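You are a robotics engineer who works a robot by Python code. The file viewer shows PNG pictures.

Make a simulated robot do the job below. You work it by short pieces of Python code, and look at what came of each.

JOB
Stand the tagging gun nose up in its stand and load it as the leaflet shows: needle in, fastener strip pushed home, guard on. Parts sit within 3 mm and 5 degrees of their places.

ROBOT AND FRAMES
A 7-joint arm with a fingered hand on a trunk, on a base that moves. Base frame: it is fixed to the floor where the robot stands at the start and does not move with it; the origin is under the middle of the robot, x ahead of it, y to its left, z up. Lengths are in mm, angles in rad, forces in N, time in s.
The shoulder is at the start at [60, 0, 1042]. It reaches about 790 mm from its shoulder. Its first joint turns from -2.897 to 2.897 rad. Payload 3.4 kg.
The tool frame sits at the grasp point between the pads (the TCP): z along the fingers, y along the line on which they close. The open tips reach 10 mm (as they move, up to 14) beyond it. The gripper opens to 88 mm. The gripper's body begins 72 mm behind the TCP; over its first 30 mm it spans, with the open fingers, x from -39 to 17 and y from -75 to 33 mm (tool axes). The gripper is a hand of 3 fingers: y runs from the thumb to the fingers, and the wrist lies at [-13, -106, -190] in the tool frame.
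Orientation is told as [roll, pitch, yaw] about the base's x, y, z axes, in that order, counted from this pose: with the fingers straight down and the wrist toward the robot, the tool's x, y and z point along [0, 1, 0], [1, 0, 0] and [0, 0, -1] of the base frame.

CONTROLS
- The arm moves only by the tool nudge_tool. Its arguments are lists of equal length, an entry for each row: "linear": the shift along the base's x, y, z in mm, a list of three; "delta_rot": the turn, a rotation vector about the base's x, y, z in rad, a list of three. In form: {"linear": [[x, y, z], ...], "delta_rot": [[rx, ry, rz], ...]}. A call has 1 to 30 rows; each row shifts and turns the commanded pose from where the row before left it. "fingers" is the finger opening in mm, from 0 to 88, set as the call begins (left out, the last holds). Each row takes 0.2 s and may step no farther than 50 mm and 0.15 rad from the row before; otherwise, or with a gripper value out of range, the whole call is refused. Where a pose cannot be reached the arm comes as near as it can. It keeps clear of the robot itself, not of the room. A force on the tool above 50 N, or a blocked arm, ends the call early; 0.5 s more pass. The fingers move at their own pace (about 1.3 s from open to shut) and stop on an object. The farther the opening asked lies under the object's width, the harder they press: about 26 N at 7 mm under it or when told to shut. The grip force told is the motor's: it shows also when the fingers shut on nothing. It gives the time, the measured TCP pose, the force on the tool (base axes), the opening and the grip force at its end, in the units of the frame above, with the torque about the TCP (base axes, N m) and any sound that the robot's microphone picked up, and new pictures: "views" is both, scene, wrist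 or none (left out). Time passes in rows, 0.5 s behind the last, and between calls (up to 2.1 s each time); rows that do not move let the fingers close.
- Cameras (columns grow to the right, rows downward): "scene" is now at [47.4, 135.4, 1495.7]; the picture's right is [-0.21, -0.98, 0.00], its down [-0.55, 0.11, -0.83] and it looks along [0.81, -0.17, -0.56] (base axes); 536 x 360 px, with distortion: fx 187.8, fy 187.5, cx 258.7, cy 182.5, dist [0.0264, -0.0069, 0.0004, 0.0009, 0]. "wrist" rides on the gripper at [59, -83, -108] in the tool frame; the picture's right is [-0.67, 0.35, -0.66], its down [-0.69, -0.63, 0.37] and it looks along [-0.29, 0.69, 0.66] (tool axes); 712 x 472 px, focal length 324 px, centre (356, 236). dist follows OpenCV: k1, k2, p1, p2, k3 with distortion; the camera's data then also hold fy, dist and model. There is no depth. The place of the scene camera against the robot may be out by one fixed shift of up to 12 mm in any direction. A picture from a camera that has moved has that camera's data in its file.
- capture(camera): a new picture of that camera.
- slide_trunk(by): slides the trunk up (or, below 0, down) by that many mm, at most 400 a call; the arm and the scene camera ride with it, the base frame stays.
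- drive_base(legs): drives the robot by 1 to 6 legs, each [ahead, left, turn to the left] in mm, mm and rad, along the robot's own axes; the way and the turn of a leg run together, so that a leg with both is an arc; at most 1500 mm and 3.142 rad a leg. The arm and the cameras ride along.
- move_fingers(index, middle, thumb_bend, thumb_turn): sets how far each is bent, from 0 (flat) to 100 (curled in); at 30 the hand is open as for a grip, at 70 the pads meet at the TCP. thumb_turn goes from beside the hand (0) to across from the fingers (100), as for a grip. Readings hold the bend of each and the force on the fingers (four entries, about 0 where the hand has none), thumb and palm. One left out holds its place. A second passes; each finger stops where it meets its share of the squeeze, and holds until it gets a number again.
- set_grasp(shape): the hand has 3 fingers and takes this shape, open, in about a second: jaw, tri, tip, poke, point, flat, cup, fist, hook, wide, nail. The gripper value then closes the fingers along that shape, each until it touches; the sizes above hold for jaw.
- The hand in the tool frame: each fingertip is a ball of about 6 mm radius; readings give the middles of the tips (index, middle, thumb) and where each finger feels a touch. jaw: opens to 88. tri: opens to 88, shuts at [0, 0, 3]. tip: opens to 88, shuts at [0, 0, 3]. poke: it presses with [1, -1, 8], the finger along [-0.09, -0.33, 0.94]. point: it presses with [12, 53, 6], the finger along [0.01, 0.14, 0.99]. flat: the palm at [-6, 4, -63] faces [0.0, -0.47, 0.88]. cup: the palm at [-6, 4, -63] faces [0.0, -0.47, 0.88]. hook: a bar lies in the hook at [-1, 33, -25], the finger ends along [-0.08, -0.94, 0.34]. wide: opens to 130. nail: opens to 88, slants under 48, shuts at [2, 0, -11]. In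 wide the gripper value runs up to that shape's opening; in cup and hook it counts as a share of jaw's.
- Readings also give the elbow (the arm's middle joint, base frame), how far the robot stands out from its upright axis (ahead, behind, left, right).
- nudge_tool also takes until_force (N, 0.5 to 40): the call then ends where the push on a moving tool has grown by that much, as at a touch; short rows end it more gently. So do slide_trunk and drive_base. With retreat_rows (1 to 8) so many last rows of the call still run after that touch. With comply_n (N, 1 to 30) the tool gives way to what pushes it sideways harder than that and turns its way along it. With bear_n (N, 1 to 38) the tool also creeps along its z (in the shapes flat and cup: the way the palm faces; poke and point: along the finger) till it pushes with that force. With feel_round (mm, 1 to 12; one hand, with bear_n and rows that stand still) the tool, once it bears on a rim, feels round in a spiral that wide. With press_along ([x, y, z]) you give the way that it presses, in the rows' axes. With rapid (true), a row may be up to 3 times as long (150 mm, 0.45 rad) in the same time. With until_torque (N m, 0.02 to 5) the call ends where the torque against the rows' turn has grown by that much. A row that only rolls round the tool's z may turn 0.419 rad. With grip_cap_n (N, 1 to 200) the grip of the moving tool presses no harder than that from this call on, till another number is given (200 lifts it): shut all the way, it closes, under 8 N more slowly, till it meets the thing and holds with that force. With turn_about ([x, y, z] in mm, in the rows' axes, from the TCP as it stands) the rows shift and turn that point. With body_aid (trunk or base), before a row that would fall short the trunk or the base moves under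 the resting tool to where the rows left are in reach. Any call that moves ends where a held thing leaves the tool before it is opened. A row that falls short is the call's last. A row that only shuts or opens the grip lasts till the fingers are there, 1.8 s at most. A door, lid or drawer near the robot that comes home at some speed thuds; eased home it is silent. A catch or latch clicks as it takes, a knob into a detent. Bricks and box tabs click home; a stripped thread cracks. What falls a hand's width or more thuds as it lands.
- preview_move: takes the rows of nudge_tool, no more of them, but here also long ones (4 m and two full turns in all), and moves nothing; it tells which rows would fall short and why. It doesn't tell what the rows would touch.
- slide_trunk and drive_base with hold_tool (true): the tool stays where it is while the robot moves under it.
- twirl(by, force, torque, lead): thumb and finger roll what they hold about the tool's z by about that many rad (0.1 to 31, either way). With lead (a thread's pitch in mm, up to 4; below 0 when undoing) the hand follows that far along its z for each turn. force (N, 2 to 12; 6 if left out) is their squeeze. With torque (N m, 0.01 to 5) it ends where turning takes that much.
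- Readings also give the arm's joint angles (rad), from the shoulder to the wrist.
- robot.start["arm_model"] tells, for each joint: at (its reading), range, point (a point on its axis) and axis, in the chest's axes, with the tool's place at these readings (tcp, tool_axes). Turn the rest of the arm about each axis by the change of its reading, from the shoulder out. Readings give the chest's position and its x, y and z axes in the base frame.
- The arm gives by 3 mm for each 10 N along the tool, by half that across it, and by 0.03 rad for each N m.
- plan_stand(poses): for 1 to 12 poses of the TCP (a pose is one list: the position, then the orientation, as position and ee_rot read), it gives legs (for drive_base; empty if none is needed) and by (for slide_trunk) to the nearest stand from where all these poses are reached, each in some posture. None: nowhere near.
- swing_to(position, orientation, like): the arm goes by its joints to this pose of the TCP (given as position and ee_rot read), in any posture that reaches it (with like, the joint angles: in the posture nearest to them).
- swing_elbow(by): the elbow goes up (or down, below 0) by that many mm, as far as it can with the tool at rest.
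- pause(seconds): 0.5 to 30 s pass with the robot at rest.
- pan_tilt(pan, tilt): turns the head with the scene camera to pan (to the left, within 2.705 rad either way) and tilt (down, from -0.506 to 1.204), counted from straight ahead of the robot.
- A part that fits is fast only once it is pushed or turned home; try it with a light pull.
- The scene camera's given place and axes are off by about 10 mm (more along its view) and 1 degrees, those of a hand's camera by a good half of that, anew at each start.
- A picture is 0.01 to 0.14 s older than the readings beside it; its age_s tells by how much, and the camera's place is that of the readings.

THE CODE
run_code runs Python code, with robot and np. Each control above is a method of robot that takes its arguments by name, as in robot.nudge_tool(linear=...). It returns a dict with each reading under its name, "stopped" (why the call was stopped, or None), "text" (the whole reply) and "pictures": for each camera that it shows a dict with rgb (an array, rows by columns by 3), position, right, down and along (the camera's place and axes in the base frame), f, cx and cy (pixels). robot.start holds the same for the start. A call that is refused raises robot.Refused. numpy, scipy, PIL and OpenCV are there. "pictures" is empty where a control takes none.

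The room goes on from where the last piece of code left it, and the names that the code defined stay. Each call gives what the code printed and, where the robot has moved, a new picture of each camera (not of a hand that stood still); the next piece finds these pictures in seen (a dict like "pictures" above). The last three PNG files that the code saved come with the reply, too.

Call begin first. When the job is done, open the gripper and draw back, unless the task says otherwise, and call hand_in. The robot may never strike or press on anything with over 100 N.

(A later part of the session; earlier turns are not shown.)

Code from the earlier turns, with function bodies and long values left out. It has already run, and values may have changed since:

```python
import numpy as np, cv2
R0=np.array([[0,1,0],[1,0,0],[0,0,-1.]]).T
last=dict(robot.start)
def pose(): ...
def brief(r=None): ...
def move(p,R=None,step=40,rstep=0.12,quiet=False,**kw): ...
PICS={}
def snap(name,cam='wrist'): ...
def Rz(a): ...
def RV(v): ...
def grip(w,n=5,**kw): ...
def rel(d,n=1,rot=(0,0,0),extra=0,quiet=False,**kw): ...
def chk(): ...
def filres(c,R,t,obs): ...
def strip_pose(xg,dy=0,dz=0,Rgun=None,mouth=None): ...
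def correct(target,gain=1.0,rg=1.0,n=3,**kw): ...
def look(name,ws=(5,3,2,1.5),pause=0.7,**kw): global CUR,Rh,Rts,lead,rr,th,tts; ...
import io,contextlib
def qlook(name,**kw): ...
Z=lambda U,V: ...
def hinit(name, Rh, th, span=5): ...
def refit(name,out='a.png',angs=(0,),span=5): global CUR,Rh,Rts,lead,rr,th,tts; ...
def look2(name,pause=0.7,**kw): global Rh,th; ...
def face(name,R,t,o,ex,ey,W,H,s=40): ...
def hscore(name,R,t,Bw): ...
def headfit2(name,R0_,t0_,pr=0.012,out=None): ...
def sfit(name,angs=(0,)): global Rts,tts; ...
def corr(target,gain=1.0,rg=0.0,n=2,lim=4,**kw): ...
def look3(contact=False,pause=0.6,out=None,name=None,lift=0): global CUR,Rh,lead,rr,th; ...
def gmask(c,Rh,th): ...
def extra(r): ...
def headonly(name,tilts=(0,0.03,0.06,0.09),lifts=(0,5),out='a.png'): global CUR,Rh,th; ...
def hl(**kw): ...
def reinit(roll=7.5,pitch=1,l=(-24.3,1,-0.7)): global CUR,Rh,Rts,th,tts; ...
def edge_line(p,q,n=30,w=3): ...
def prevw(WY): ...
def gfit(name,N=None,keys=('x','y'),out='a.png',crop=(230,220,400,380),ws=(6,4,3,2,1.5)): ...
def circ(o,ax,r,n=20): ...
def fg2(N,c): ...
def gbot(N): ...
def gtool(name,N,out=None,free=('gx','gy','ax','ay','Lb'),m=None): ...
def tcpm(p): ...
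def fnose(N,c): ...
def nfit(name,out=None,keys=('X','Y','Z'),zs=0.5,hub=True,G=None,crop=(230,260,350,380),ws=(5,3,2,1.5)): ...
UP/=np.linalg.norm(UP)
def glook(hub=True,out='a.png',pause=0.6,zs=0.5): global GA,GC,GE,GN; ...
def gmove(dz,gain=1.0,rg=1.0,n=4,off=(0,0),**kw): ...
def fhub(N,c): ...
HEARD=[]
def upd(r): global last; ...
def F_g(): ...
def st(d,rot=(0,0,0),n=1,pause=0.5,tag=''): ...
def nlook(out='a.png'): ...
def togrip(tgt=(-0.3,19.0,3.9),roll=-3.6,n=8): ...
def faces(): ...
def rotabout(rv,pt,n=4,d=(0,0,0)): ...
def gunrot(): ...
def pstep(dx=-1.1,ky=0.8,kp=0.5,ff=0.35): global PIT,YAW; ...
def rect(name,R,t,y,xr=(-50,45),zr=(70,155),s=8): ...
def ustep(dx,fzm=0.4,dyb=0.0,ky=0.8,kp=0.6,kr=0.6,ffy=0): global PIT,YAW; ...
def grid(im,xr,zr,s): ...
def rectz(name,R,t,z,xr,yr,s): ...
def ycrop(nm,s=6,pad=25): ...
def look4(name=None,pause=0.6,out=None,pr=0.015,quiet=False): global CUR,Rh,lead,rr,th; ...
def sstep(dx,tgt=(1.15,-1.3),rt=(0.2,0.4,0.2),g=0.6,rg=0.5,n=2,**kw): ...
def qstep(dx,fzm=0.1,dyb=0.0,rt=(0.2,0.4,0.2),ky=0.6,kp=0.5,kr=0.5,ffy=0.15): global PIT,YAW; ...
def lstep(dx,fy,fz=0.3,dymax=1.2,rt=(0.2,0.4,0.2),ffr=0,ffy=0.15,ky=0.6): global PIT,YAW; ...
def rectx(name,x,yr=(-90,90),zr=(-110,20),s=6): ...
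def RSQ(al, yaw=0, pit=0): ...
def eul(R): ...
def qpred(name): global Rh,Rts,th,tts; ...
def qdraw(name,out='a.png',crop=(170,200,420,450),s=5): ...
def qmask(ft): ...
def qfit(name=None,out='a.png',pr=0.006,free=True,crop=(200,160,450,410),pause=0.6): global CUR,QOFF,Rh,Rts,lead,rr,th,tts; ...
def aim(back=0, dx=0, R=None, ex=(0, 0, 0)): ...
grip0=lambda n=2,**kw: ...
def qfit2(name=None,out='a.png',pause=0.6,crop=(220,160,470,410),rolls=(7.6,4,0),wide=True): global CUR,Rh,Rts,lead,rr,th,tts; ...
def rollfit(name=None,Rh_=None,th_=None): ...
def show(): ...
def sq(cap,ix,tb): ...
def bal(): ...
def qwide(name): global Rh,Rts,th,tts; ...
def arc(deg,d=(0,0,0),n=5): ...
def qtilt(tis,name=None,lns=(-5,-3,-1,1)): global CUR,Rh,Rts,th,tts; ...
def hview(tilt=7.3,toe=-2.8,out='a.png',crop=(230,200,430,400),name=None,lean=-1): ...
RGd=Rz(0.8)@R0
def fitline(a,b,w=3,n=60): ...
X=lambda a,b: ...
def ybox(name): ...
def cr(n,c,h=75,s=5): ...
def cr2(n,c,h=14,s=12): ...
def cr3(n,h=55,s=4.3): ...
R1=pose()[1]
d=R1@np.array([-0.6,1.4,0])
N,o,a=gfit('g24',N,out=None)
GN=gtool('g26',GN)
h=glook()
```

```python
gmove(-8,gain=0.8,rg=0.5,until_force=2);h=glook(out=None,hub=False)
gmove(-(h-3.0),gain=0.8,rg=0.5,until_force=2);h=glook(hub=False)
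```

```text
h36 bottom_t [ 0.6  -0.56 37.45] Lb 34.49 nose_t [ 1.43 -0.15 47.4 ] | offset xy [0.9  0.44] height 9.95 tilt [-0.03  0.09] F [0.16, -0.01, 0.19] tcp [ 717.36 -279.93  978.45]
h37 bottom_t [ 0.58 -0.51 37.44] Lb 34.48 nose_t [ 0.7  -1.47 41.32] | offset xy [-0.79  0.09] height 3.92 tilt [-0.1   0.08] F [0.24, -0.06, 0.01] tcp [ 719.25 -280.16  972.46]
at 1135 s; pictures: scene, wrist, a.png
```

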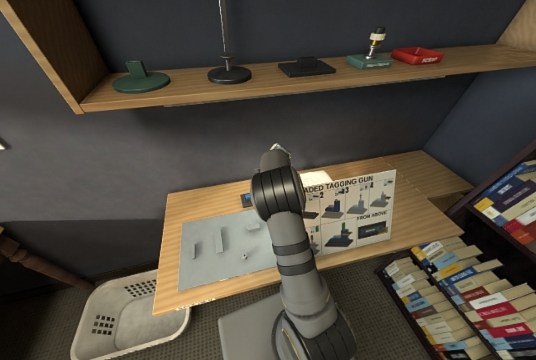

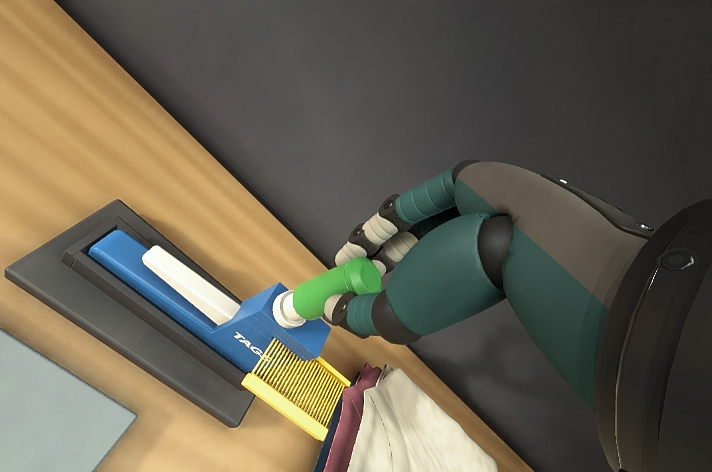

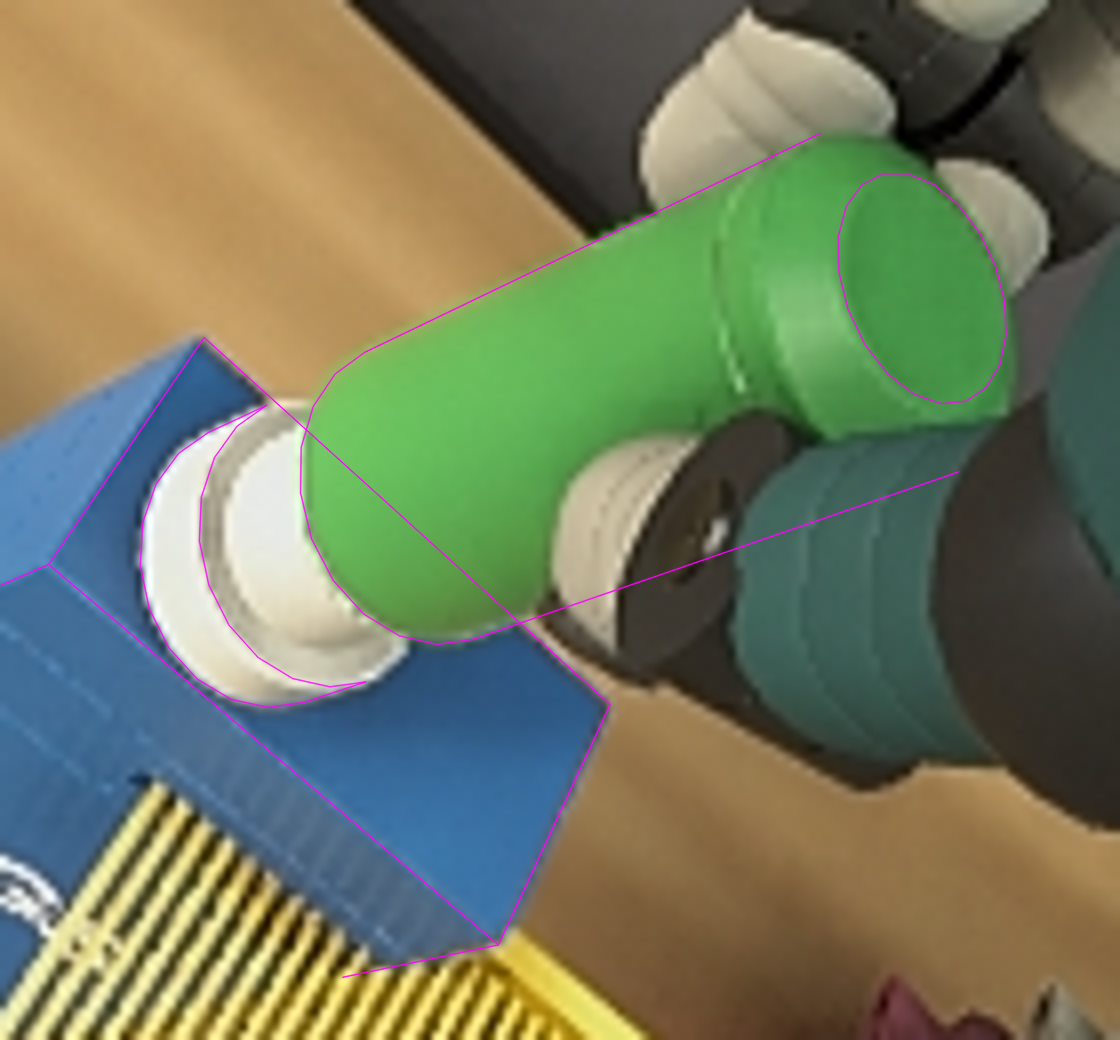

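```python
for i in range(5):
    gmove(-2.0,gain=0.6,rg=0.3,n=2,until_force=1.5);h=glook(out=None,hub=False)
    if abs(last['mean force'][2])>1.0 or last['stopped']: break
h=glook(hub=False)
```

```text
h38 bottom_t [ 0.47 -0.43 37.43] Lb 34.47 nose_t [ 0.97 -1.46 38.89] | offset xy [-0.91  0.55] height 1.53 tilt [-0.18  0.24] F [-0.04, -0.26, -0.33] tcp [ 718.96 -280.23  969.8 ]
h39 bottom_t [-2.04 -0.23 37.35] Lb 34.40 nose_t [ 0.48  0.24 36.99] | offset xy [0.72 2.47] height -0.30 tilt [-0.22  4.36] F [-0.14, -0.01, -0.16] tcp [ 717.1  -279.39  967.89]
h40 bottom_t [-1.05 -0.17 37.44] Lb 34.46 nose_t [-1.02 -0.01 36.15] | offset xy [0.11 0.04] height -1.29 tilt [-0.52  1.69] F [-0.07, -0.15, 1.94] tcp [ 717.67 -277.91  967.11]
h41 bottom_t [-0.72 -0.14 37.57] Lb 34.59 nose_t [-1.09  0.05 36.07] | offset xy [ 0.09 -0.37] height -1.51 tilt [-0.59  1.41] F [-0.2, 0.02, 1.55] tcp [ 717.62 -277.85  967.1 ]
at 1140 s; pictures: scene, wrist, a.png
```

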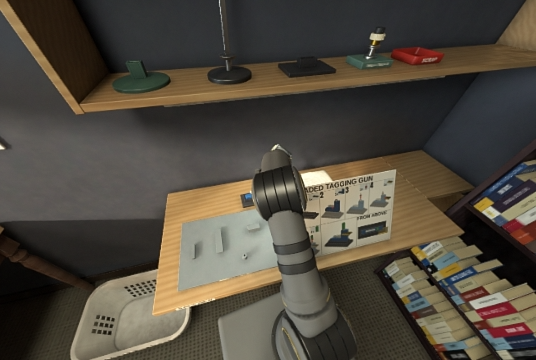

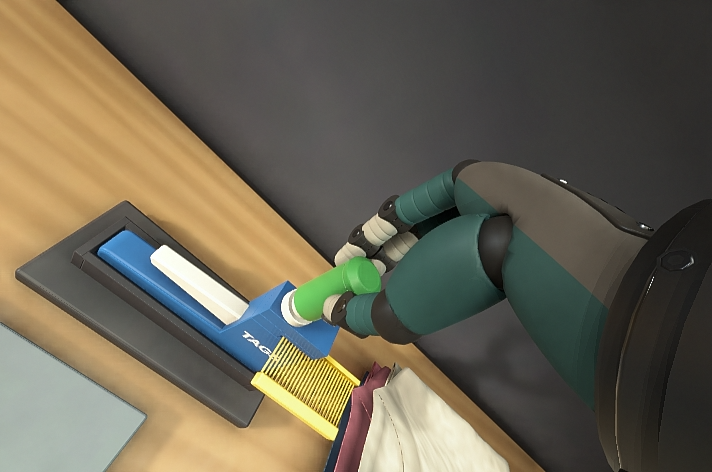

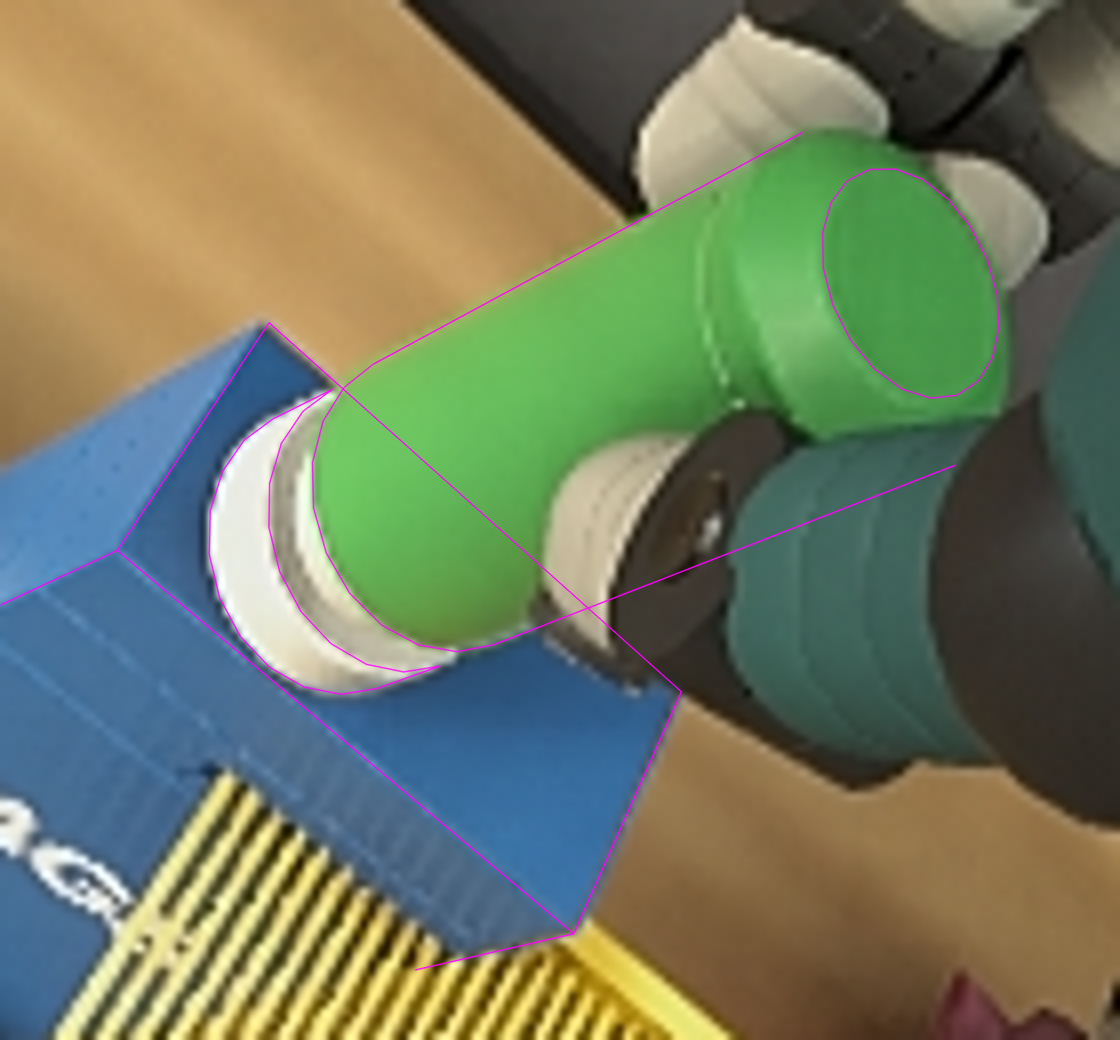

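```python
rel([0,0,2.5],n=2,quiet=True);h=glook(out=None,hub=False)
gmove(0,gain=1.0,rg=0.7,n=2,off=(0.8,-0.6));h=glook(out=None,hub=False)
for i in range(8,25):
    p=PICS['h%d'%i];print(i,np.round(tcpm(p),1),np.round(p['read']['mean force'],1),np.round(p['read']['ee_rot'],3))
```

```text
h42 bottom_t [-0.64 -0.49 37.67] Lb 34.69 nose_t [-0.53  0.2  37.8 ] | offset xy [0.7  0.03] height 0.11 tilt [0.09 1.35] F [0.16, 0.37, -0.05] tcp [ 717.76 -279.51  968.8 ]
h43 bottom_t [-1.72 -0.99 37.35] Lb 34.43 nose_t [-0.36 -1.13 38.78] | offset xy [0.05 1.37] height 1.43 tilt [1.51 1.56] F [0.11, 0.39, 0.19] tcp [ 718.98 -279.88  969.79]
8 [ 717.2 -280.7 1013.5] [-0.1 -0.3 -0.2] [-0.01 -0.   -0.1 ]
9 [ 717.2 -280.6 1013.6] [ 0.1 -0.1 -0.1] [-0.01 -0.   -0.1 ]
10 [ 717.8 -279.7 1011.7] [-0.4  0.4 -0. ] [ 0.03 -0.02 -0.1 ]
11 [ 718.6 -280.3  983.5] [-0.2  0.4 -0.2] [ 0.03 -0.03 -0.1 ]
12 [ 718.1 -281.   971.9] [ 0.2 -0.4  0.1] [ 0.03 -0.03 -0.1 ]
13 [ 718.1 -280.6  971.5] [ 0.1  0.1 -0.1] [ 0.03 -0.03 -0.1 ]
14 [ 718.5 -280.2  968.4] [0.2 0.1 1.1] [ 0.03 -0.03 -0.1 ]
15 [ 718.5 -280.2  968.3] [0.  0.  0.7] [ 0.03 -0.03 -0.1 ]
16 [ 718.7 -280.   969.6] [ 0.   0.  -0.2] [ 0.03 -0.03 -0.1 ]
17 [ 718.4 -280.   969.5] [-0.1  0.1  0. ] [ 0.03 -0.03 -0.1 ]
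18 [ 719.  -281.2  968.8] [-0.2 -0.3  0. ] [ 0.03 -0.03 -0.1 ]
19 [ 719.2 -281.   965.8] [-0.1  0.2 -0.4] [ 0.03 -0.03 -0.1 ]
20 [ 720.  -281.1  961.4] [ 0.2 -0.2 -0.4] [ 0.03 -0.03 -0.1 ]
21 [ 719.8 -280.1  958.7] [ 0.1 -0.2  0.9] [ 0.03 -0.03 -0.1 ]
22 [ 719.1 -281.9  956.4] [ 0.2 -0.3 10.2] [ 0.03 -0.03 -0.1 ]
23 [ 719.9 -281.2  958.2] [-0.  -0.4 -0.3] [ 0.02 -0.03 -0.11]
24 [ 719.9 -281.4  960. ] [-0.4 -0.  -1.1] [ 0.02 -0.03 -0.11]
at 1143 s; pictures: scene, wrist
```

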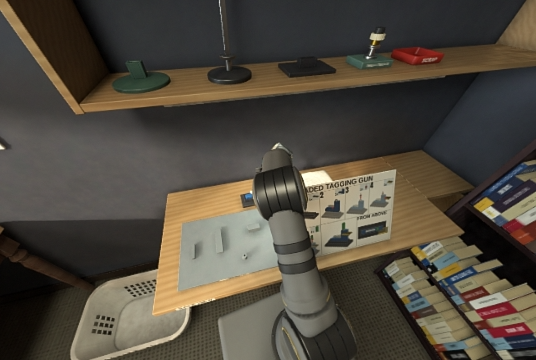

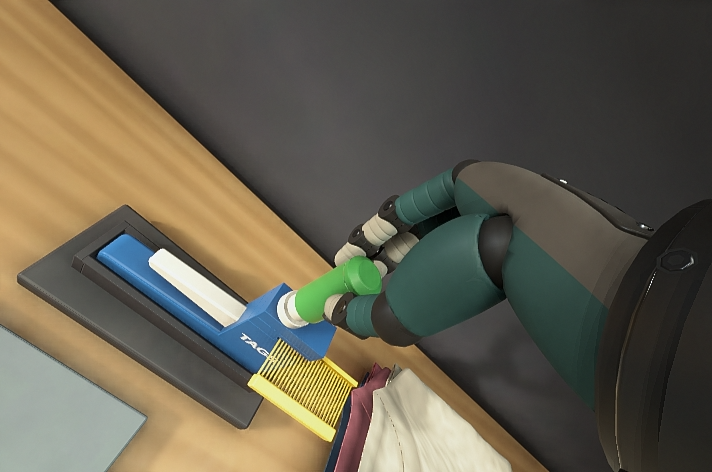

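```python
h=glook(hub=False);print(last['finger forces'],last['fingertips'],last['ee_rot'],GN)
```

```text
h44 bottom_t [-1.78 -1.06 37.32] Lb 34.41 nose_t [-0.4  -1.1  38.82] | offset xy [0.16 1.38] height 1.49 tilt [1.64 1.59] F [-0.22, -0.39, -0.25] tcp [ 718.99 -279.88  969.79]
[3.7, 5.0, 0.0, 0.0, 7.8, 0.1] [[7.0, 12.2, 3.8], [-8.0, 11.1, 2.7], [1.2, -13.2, 1.9]] [0.008, -0.038, -0.106] {'gx': np.float64(-0.42347166396134606), 'gy': np.float64(1.0175058339239216), 'ax': np.float64(-0.039390459204811906), 'ay': np.float64(-0.06052695925010032), 'Lb': np.float64(34.408168094698716), 'r': np.float64(10.513273590548591), 'Lc': 46.0, 'Lt': np.float64(48.063185442272434), 'rt': np.float64(6.9115612141823215)}
at 1144 s; pictures: scene, wrist, a.png
```

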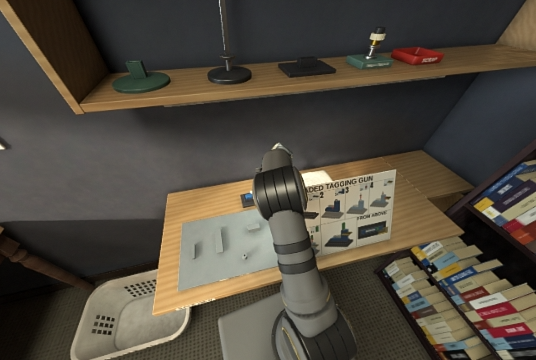

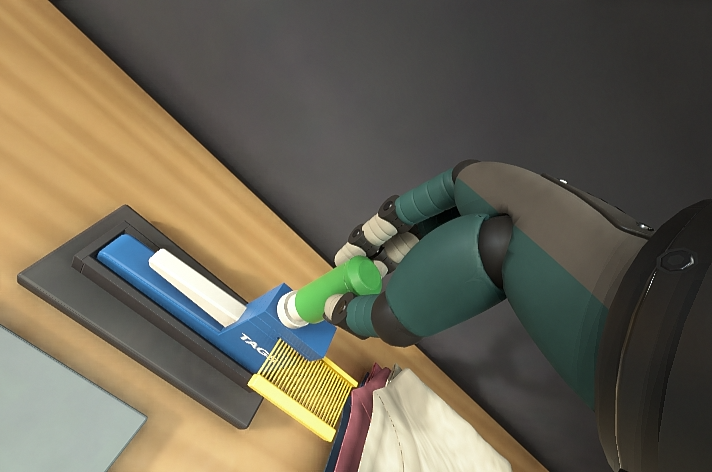

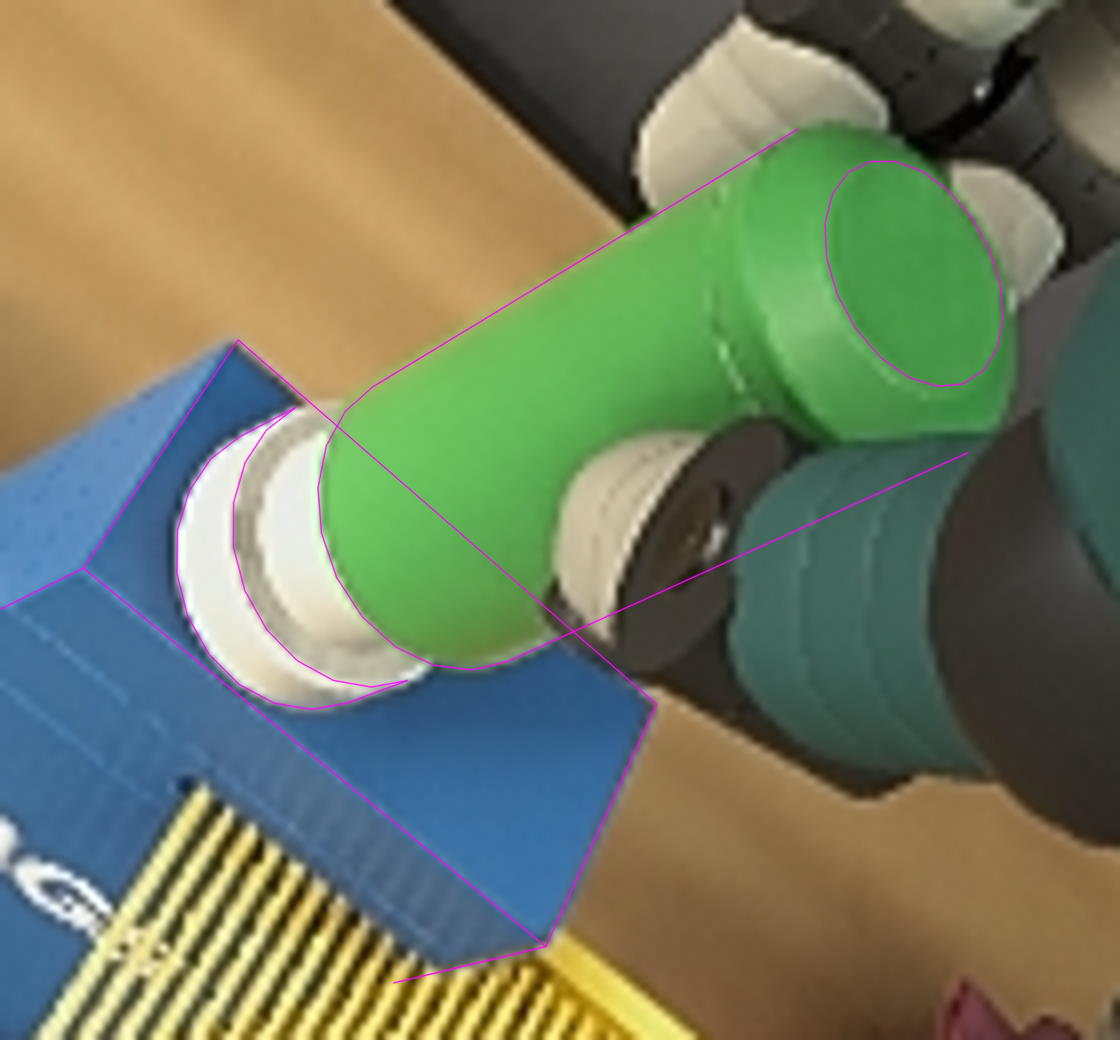

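```python
rel([0,0,1.0],n=1,quiet=True)
grip(6,4,grip_cap_n=14);h=glook(out=None,hub=False);print(last['finger forces'],last['fingertips'])
gmove(0,gain=0.8,rg=0.8,n=2,off=(0.6,-0.5));h=glook(out=None,hub=False);print(last['finger forces'],last['fingertips'])
```

```text
h45 bottom_t [-0.93 -0.75 37.35] Lb 34.40 nose_t [ 0.16 -1.48 40.12] | offset xy [-0.51  1.18] height 2.78 tilt [1.02 0.03] F [-0.09, -0.03, -0.09] tcp [ 718.46 -280.58  971.34]
[7.1, 7.5, 0.0, 0.1, 12.5, 0.0] [[8.2, 10.6, 2.7], [-6.8, 11.1, 3.0], [-0.5, -13.7, 2.4]]
h46 bottom_t [-0.86 -0.72 37.34] Lb 34.39 nose_t [-0.79 -2.07 39.23] | offset xy [-1.24  0.23] height 1.96 tilt [0.16 0.17] F [-0.05, -0.16, -0.3] tcp [ 719.75 -279.3   970.3 ]
[7.0, 7.5, 0.1, 0.0, 12.5, 0.1] [[8.3, 10.9, 3.9], [-6.8, 11.1, 3.0], [-1.5, -12.5, 2.2]]
at 1147 s; pictures: scene, wrist
```

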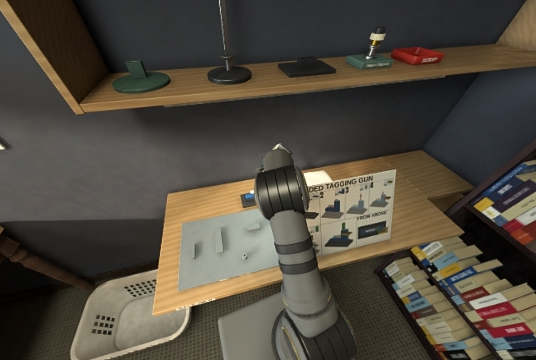

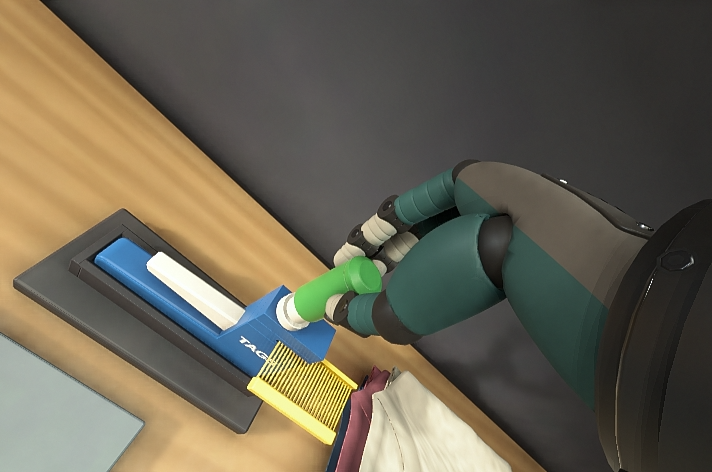

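```python
def gmeas(name,G0):
    p=PICS[name]
    with contextlib.redirect_stdout(io.StringIO()):
        G=gtool(name,G0);G=gtool(name,G);N,t=nfit(name,None,G=G,hub=False)
    b,up=gbot(G);R1=p['tR'];e=R1@(t-b);h=-e@UP
    print(name,'off',(e+h*UP)[:2],'h %.2f'%h,'Lb %.2f'%G['Lb'],'tilt',(R1@up-UP)[:2]*57.3,'F',p['read']['mean force'])
for i in (14,15,17,18,19,20,21,23,39,40,41,46): gmeas('h%d'%i,GN)
```

```text
h14 off [ 0.41 -0.22] h -0.55 Lb 34.47 tilt [0.19 0.02] F [0.24, 0.08, 1.06]
h15 off [ 0.38 -0.23] h -0.57 Lb 34.46 tilt [ 0.19 -0.  ] F [0.01, 0.03, 0.67]
h17 off [ 0.17 -0.17] h 0.64 Lb 34.53 tilt [ 0.14 -0.4 ] F [-0.13, 0.1, 0.04]
h18 off [-0.62  0.91] h 0.02 Lb 34.53 tilt [ 0.15 -0.35] F [-0.16, -0.3, 0.05]
h19 off [-1.41  0.99] h -2.97 Lb 34.52 tilt [ 0.13 -0.35] F [-0.07, 0.24, -0.35]
h20 off [ 0.36 -0.17] h -7.46 Lb 34.64 tilt [ 1.74 -1.2 ] F [0.17, -0.16, -0.38]
h21 off [-1.01  0.53] h -9.86 Lb 34.24 tilt [-0.11 -0.29] F [0.14, -0.23, 0.9]
h23 off [-0.9   0.87] h -10.01 Lb 34.15 tilt [0.57 0.41] F [-0.05, -0.39, -0.33]
h39 off [0.72 2.48] h -0.29 Lb 34.40 tilt [-0.22  4.38] F [-0.14, -0.01, -0.16]
h40 off [0.11 0.03] h -1.30 Lb 34.46 tilt [-0.52  1.67] F [-0.07, -0.15, 1.94]
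h41 off [ 0.08 -0.37] h -1.51 Lb 34.59 tilt [-0.59  1.41] F [-0.2, 0.02, 1.55]
h46 off [-1.23  0.21] h 1.98 Lb 34.36 tilt [0.16 0.15] F [-0.05, -0.16, -0.3]
at 1147 s; pictures: none, as the robot has not moved
```

```python
OFF=(1.0,-0.75)
for i in range(6):
    gmove(-1.2 if h>-0.5 else -2.0,gain=0.6,rg=0.3,n=1,off=(OFF[0]*0.6,OFF[1]*0.6),until_force=1.5);h=glook(out=None,hub=False)
    if abs(last['mean force'][2])>0.8 or last['stopped'] or h<-7: break
h=glook(hub=False)
```

```text
h47 bottom_t [-0.36 -0.49 37.52] Lb 34.56 nose_t [-0.71 -1.46 38.56] | offset xy [-0.95 -0.24] height 1.09 tilt [-0.3  -0.31] F [0.14, -0.3, -0.24] tcp [ 718.4  -279.58  969.88]
h48 bottom_t [-0.29 -0.48 37.51] Lb 34.55 nose_t [ 0.06 -1.32 36.65] | offset xy [-0.84  0.43] height -0.82 tilt [-0.34 -0.43] F [0.32, -0.25, 0.02] tcp [ 718.78 -281.08  967.85]
h49 bottom_t [-0.27 -0.49 37.51] Lb 34.55 nose_t [ 0.22 -1.09 34.34] | offset xy [-0.69  0.57] height -3.13 tilt [-0.09  0.03] F [0.4, 0.2, 0.15] tcp [ 717.57 -280.79  965.39]
h50 bottom_t [-0.56 -0.42 37.51] Lb 34.54 nose_t [-0.3  -1.19 32.69] | offset xy [-0.97  0.35] height -4.78 tilt [-0.14  0.44] F [0.15, -0.36, 0.01] tcp [ 718.43 -279.56  963.73]
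h51 bottom_t [ 0.52 -1.59 37.62] Lb 34.71 nose_t [ 0.07 -0.62 30.72] | offset xy [ 0.59 -0.53] height -6.94 tilt [ 1.04 -1.34] F [0.48, -0.46, -0.52] tcp [ 717.83 -280.52  961.87]
h52 bottom_t [ 0.24 -0.85 37.59] Lb 34.64 nose_t [ 0.7  -1.18 28.31] | offset xy [-0.83  0.54] height -9.24 tilt [-0.37 -0.8 ] F [0.03, 0.05, 0.03] tcp [ 719.35 -280.85  959.4 ]
h53 bottom_t [ 0.2  -0.83 37.58] Lb 34.63 nose_t [ 0.7  -1.2  28.27] | offset xy [-0.87  0.57] height -9.28 tilt [-0.37 -0.7 ] F [0.22, -0.07, -0.45] tcp [ 719.35 -280.84  959.34]
at 1156 s; pictures: scene, wrist, a.png
```

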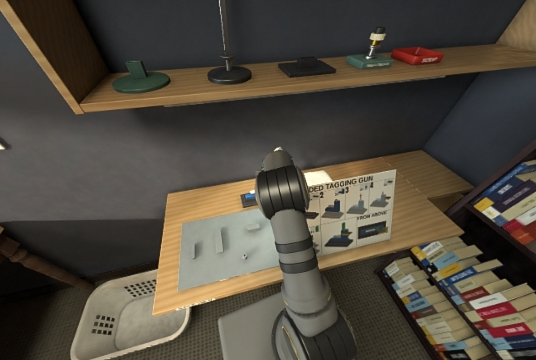

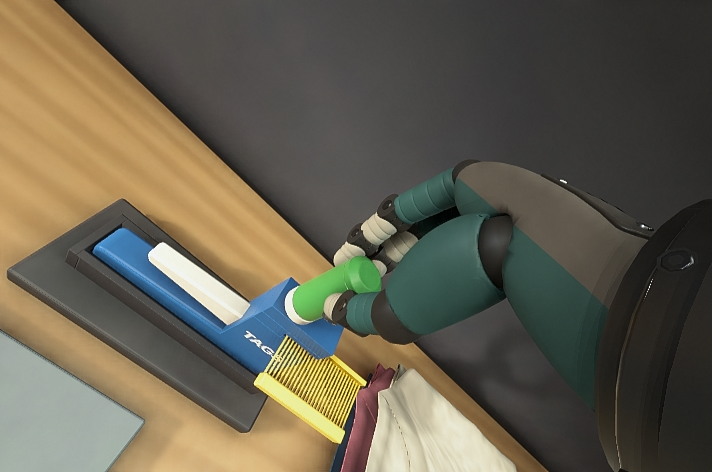

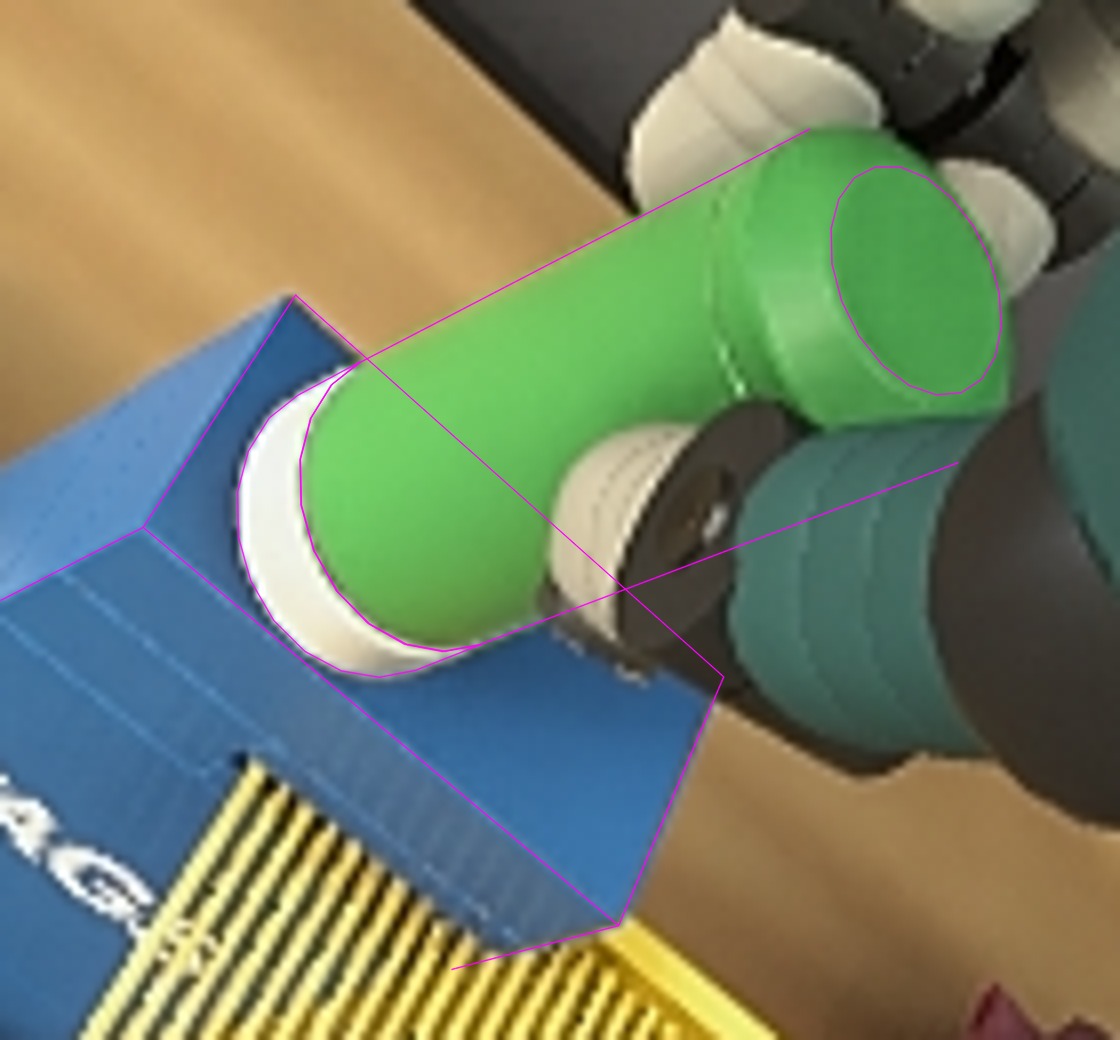

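```python
grip(6,3,grip_cap_n=16);n0=len(HEARD)
for i in range(22):
    F=np.array(last['mean force'])
    rel([np.clip(F[0]*0.3,-0.3,0.3),np.clip(F[1]*0.3,-0.3,0.3),-0.7],n=1,quiet=True);upd(robot.pause(seconds=0.8))
    print(i,last['position'],last['mean force'],last['finger forces'])
    if len(HEARD)>n0 or last['mean force'][2]>13: break
h=glook(hub=False)
```

```text
0 [719.3, -280.7, 958.9] [0.23, 0.39, -0.03] [8.1, 7.5, 0.1, 0.0, 13.8, 0.0]
1 [719.6, -279.2, 958.7] [0.02, -0.23, -0.02] [8.0, 7.7, 0.0, 0.1, 13.7, 0.0]
2 [719.6, -279.0, 958.6] [-0.11, -0.83, 0.54] [8.9, 8.3, 0.0, 0.0, 15.0, 0.1]
3 [720.3, -280.8, 958.9] [-0.06, 0.42, 2.41] [9.9, 7.6, 0.0, 0.0, 15.6, 0.0]
4 [720.3, -280.8, 958.9] [-0.14, 0.32, 2.72] [9.9, 7.6, 0.1, 0.0, 15.5, 0.0]
5 [720.2, -280.6, 958.6] [0.32, 0.34, 4.44] [10.1, 8.3, 0.0, 0.0, 15.9, 0.0]
6 [719.9, -280.8, 958.6] [0.21, 0.78, 4.97] [10.4, 8.1, 0.1, 0.0, 15.9, 0.1]
7 [719.8, -280.6, 958.4] [0.74, 0.45, 6.69] [9.8, 8.7, 0.1, 0.0, 15.5, 0.0]
8 [719.8, -280.5, 958.4] [0.52, -0.34, 6.68] [9.7, 9.1, 0.0, 0.0, 15.5, 0.0]
9 [718.7, -281.1, 956.7] [0.62, -0.03, 6.62] [9.7, 9.0, 0.1, 0.0, 15.6, 0.1]
10 [718.6, -281.0, 956.6] [0.88, -0.04, 8.34] [9.7, 9.2, 0.1, 0.1, 16.0, 0.0]
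*** HEARD snap at 1170.7
11 [718.5, -281.3, 956.4] [0.4, -0.7, 9.95] [9.8, 9.5, 0.0, 0.1, 16.1, 0.0]
h54 bottom_t [-0.43 -0.58 36.79] Lb 33.87 nose_t [ 0.27 -1.84 25.39] | offset xy [-1.89  0.93] height -11.30 tilt [ 0.08 -0.36] F [-0.05, -0.81, 9.91] tcp [ 718.63 -281.08  956.49]
at 1172 s; pictures: scene, wrist, a.png
```

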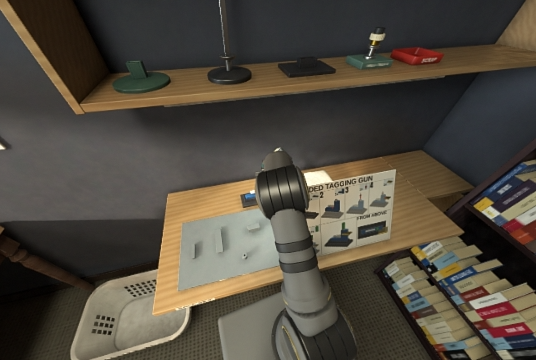

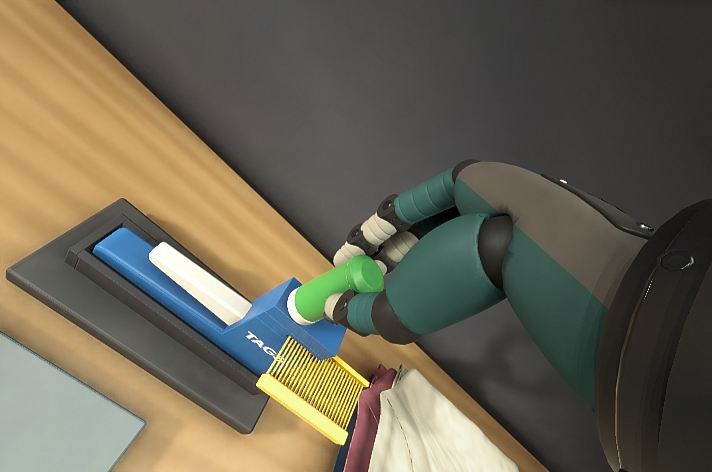

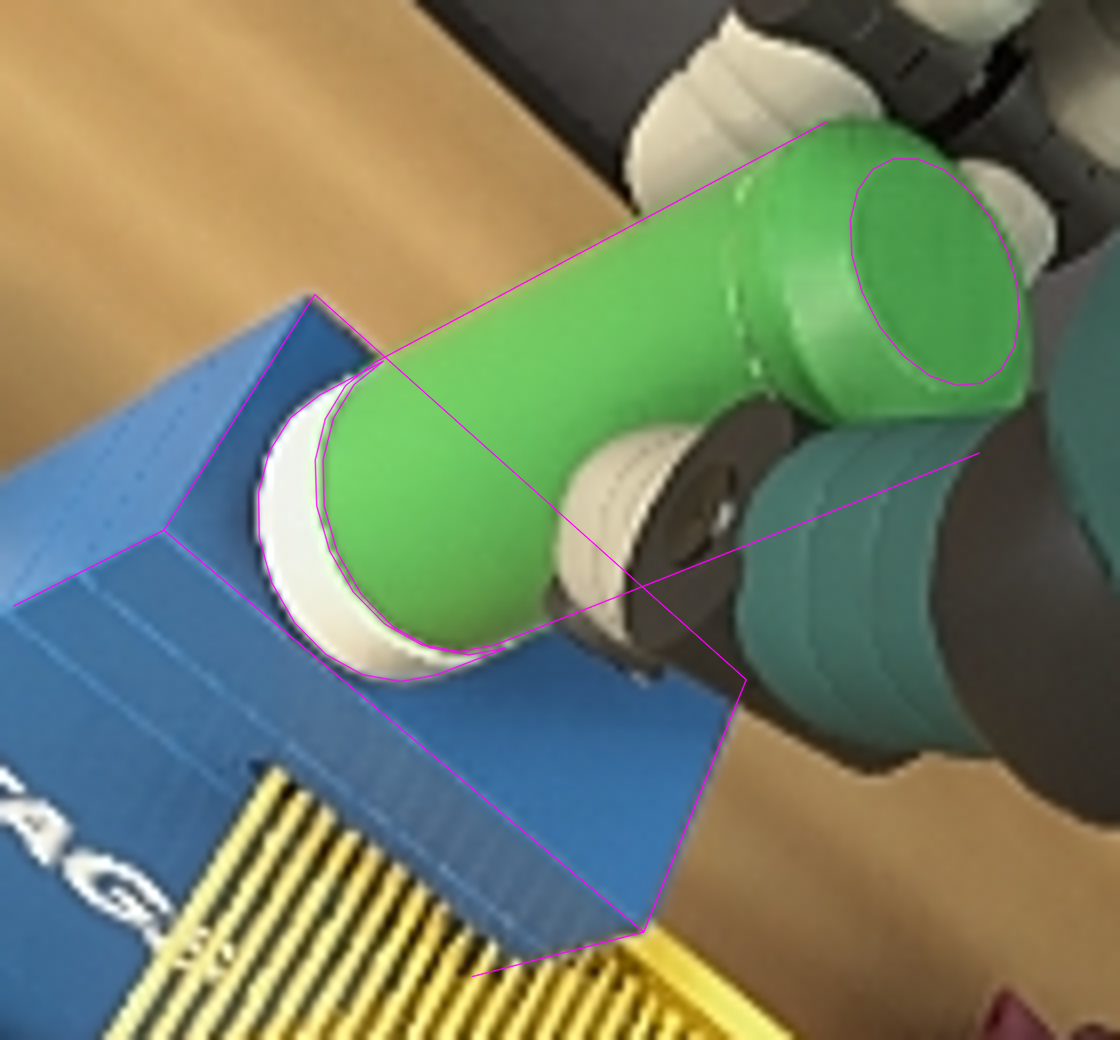

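```python
for i in range(10):
    F=np.array(last['mean force'])
    if F[2]<1.2: break
    rel([np.clip(F[0]*0.3,-0.3,0.3),np.clip(F[1]*0.3,-0.3,0.3),np.clip((F[2]-0.5)/2.6,0.4,1.6)],n=1,quiet=True);upd(robot.pause(seconds=0.6))
    print(i,last['position'],last['mean force'],last['finger forces'])
for cap in (8,3):
    grip(6,4,grip_cap_n=cap);upd(robot.pause(seconds=0.5));print(cap,last['mean force'],last['finger forces'])
grip(40,7);upd(robot.pause(seconds=0.5));print(last['mean force'],last['finger forces'],last['fingertips'],HEARD)
for k in ('h25','h26','h27','k1','k2','k3','k4','k5','h28','h29','h30'):
    p=PICS[k];print(k,p['read']['time'],np.round(p['tp'],1),p['read'].get('mean force'),p['read']['ee_rot'],p['read']['finger forces'])
```

```text
0 [719.0, -281.7, 956.3] [-0.26, -0.16, 8.32] [10.4, 8.4, 0.1, 0.0, 16.6, 0.0]
1 [718.9, -281.6, 956.6] [-0.37, -1.53, 5.46] [10.3, 8.6, 0.0, 0.0, 16.1, 0.0]
2 [720.2, -281.5, 956.9] [-0.51, -0.25, 3.48] [10.5, 7.7, 0.0, 0.1, 15.9, 0.0]
3 [720.0, -281.2, 957.4] [0.1, -0.32, 2.01] [9.8, 7.5, 0.0, 0.1, 14.7, 0.1]
4 [720.3, -280.5, 958.3] [-0.13, -0.26, 1.39] [13.1, 9.6, 0.0, 0.0, 15.9, 0.1]
5 [720.7, -281.0, 958.8] [-0.31, 0.0, -1.16] [12.6, 10.4, 0.0, 0.0, 15.0, 0.0]
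8 [-0.51, -0.18, -0.86] [5.1, 3.8, 0.1, 0.1, 7.2, 0.0]
3 [-0.1, -0.1, -0.08] [2.9, 2.2, 0.0, 0.1, 3.2, 0.0]
[0.2, -0.29, 0.1] [0.0, 0.0, 0.0, 0.1, 0.1, 0.1] [[7.7, 25.6, 3.9], [-8.5, 24.5, 4.0], [0.1, -27.3, 3.3]] [(561.0, 'pop'), (607.9, 'snap'), (1170.7, 'snap')]
h25 566.7 [ 718.7 -282.4  960.9] [-0.29, 0.35, -0.05] [0.025, -0.025, -0.103] [6.9, 5.3, 0.0, 0.1, 9.5, 0.0]
h26 569.5 [ 719.4 -281.1  970.9] [-0.1, 0.11, 0.08] [0.025, -0.025, -0.103] [7.3, 5.4, 0.0, 0.1, 9.7, 0.1]
h27 572.6 [ 718.9 -280.9 1016. ] [0.14, -0.13, 0.02] [0.025, -0.025, -0.103] [7.3, 5.5, 0.0, 0.0, 9.7, 0.0]
k1 558.1 [ 728.9 -281.7  958. ] [-2.74, 0.71, 2.53] [0.025, 0.03, -0.101] [13.4, 11.1, 0.0, 0.1, 23.1, 0.0]
k2 561.0 [ 728.6 -282.4  961.3] [-1.15, -0.61, -1.46] [0.026, 0.028, -0.105] [15.9, 11.5, 0.0, 0.0, 23.0, 0.0]
k3 579.1 [492.3  79.2 907.3] [0.17, -0.08, 0.01] [-0.003, -0.001, 0.801] [6.7, 5.3, 0.1, 0.1, 9.3, 0.0]
k4 584.0 [490.5  79.7 843.6] [0.12, 0.07, 0.17] [-0.001, -0.027, 0.802] [7.1, 6.2, 0.0, 0.1, 10.0, 0.0]
k5 588.8 [490.5  79.7 843.6] [0.1, -0.17, 0.05] [-0.001, -0.027, 0.802] [0.0, 0.0, 0.0, 0.1, 0.0, 0.1]
h28 598.2 [ 720.4 -280.2  985.2] [0.13, -0.66, 0.22] [-0.001, -0.001, -0.102] [0.0, 0.1, 0.0, 0.0, 0.0, 0.1]
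h29 600.9 [ 718.  -281.6  955.8] [0.4, -0.41, -0.08] [-0.001, -0.001, -0.102] [0.0, 0.0, 0.0, 0.0, 0.0, 0.1]
h30 603.3 [ 718.6 -282.3  942.3] [0.18, 0.03, -0.23] [-0.001, -0.001, -0.102] [0.0, 0.0, 0.0, 0.0, 0.0, 0.1]
at 1186 s; pictures: scene, wrist
```

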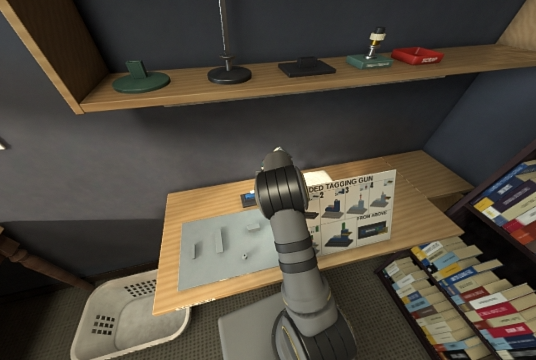

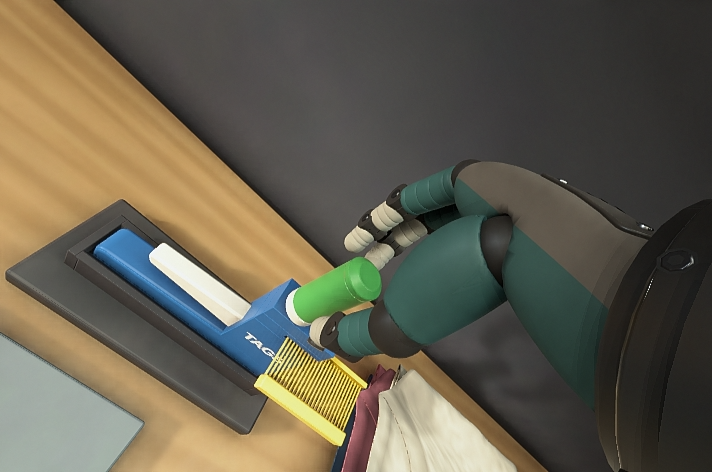

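```python
p,R=pose()
r=move(np.array([p[0],p[1],1005.]),R,step=10,until_force=2.5)
r=move(np.array([693.6,-334.0,1005.]),Rz(-0.1)@R0,step=20,rstep=0.04,fingers=56)
r=move(np.array([693.6,-334.0,935.]),Rz(-0.1)@RV([0,-0.03,0])@R0,step=15,rstep=0.04,until_force=2.5);chk()
reinit();print(last['fingertips'])
```

```text
t 1188.1 pos [718.8, -281.7, 1005.5] rot [0.0, -0.062, -0.106] F [0.2, 0.1, 0.3] M [0.01, 0.02, 0.0] w 36.9 g 0.1 stop None
t 1189.3 pos [695.0, -334.5, 1004.7] rot [-0.001, 0.003, -0.098] F [0.2, -0.4, 0.4] M [0.0, -0.01, 0.0] w 57.3 g 0.0 stop None
t 1192.6 pos [691.2, -332.8, 935.2] rot [-0.001, -0.029, -0.098] F [-0.2, -0.9, 0.3] M [0.0, -0.02, 0.03] w 57.3 g 0.0 stop None
q [0.094, 0.721, -0.407, 1.557, -2.018, -0.445, 1.984] elbow [352.8, -190.6, 1281.9] clear (np.float64(85.0), np.float64(87.0), np.float64(95.0))
z278 sc 143 96 lead_t [47.28 17.46 36.  ] rot [-6.34  1.4   0.03] | gun rot [ 0.02 -0.06  0.03] | L-M [-24.29   0.66  -0.83] rr [7.35 1.22 0.24] F [-0.37, -0.2, 0.32]
[[9.0, 33.2, 4.1], [-8.2, 32.5, 4.2], [0.5, -34.5, 3.1]]
at 1193 s; pictures: scene, wrist, a.png
```

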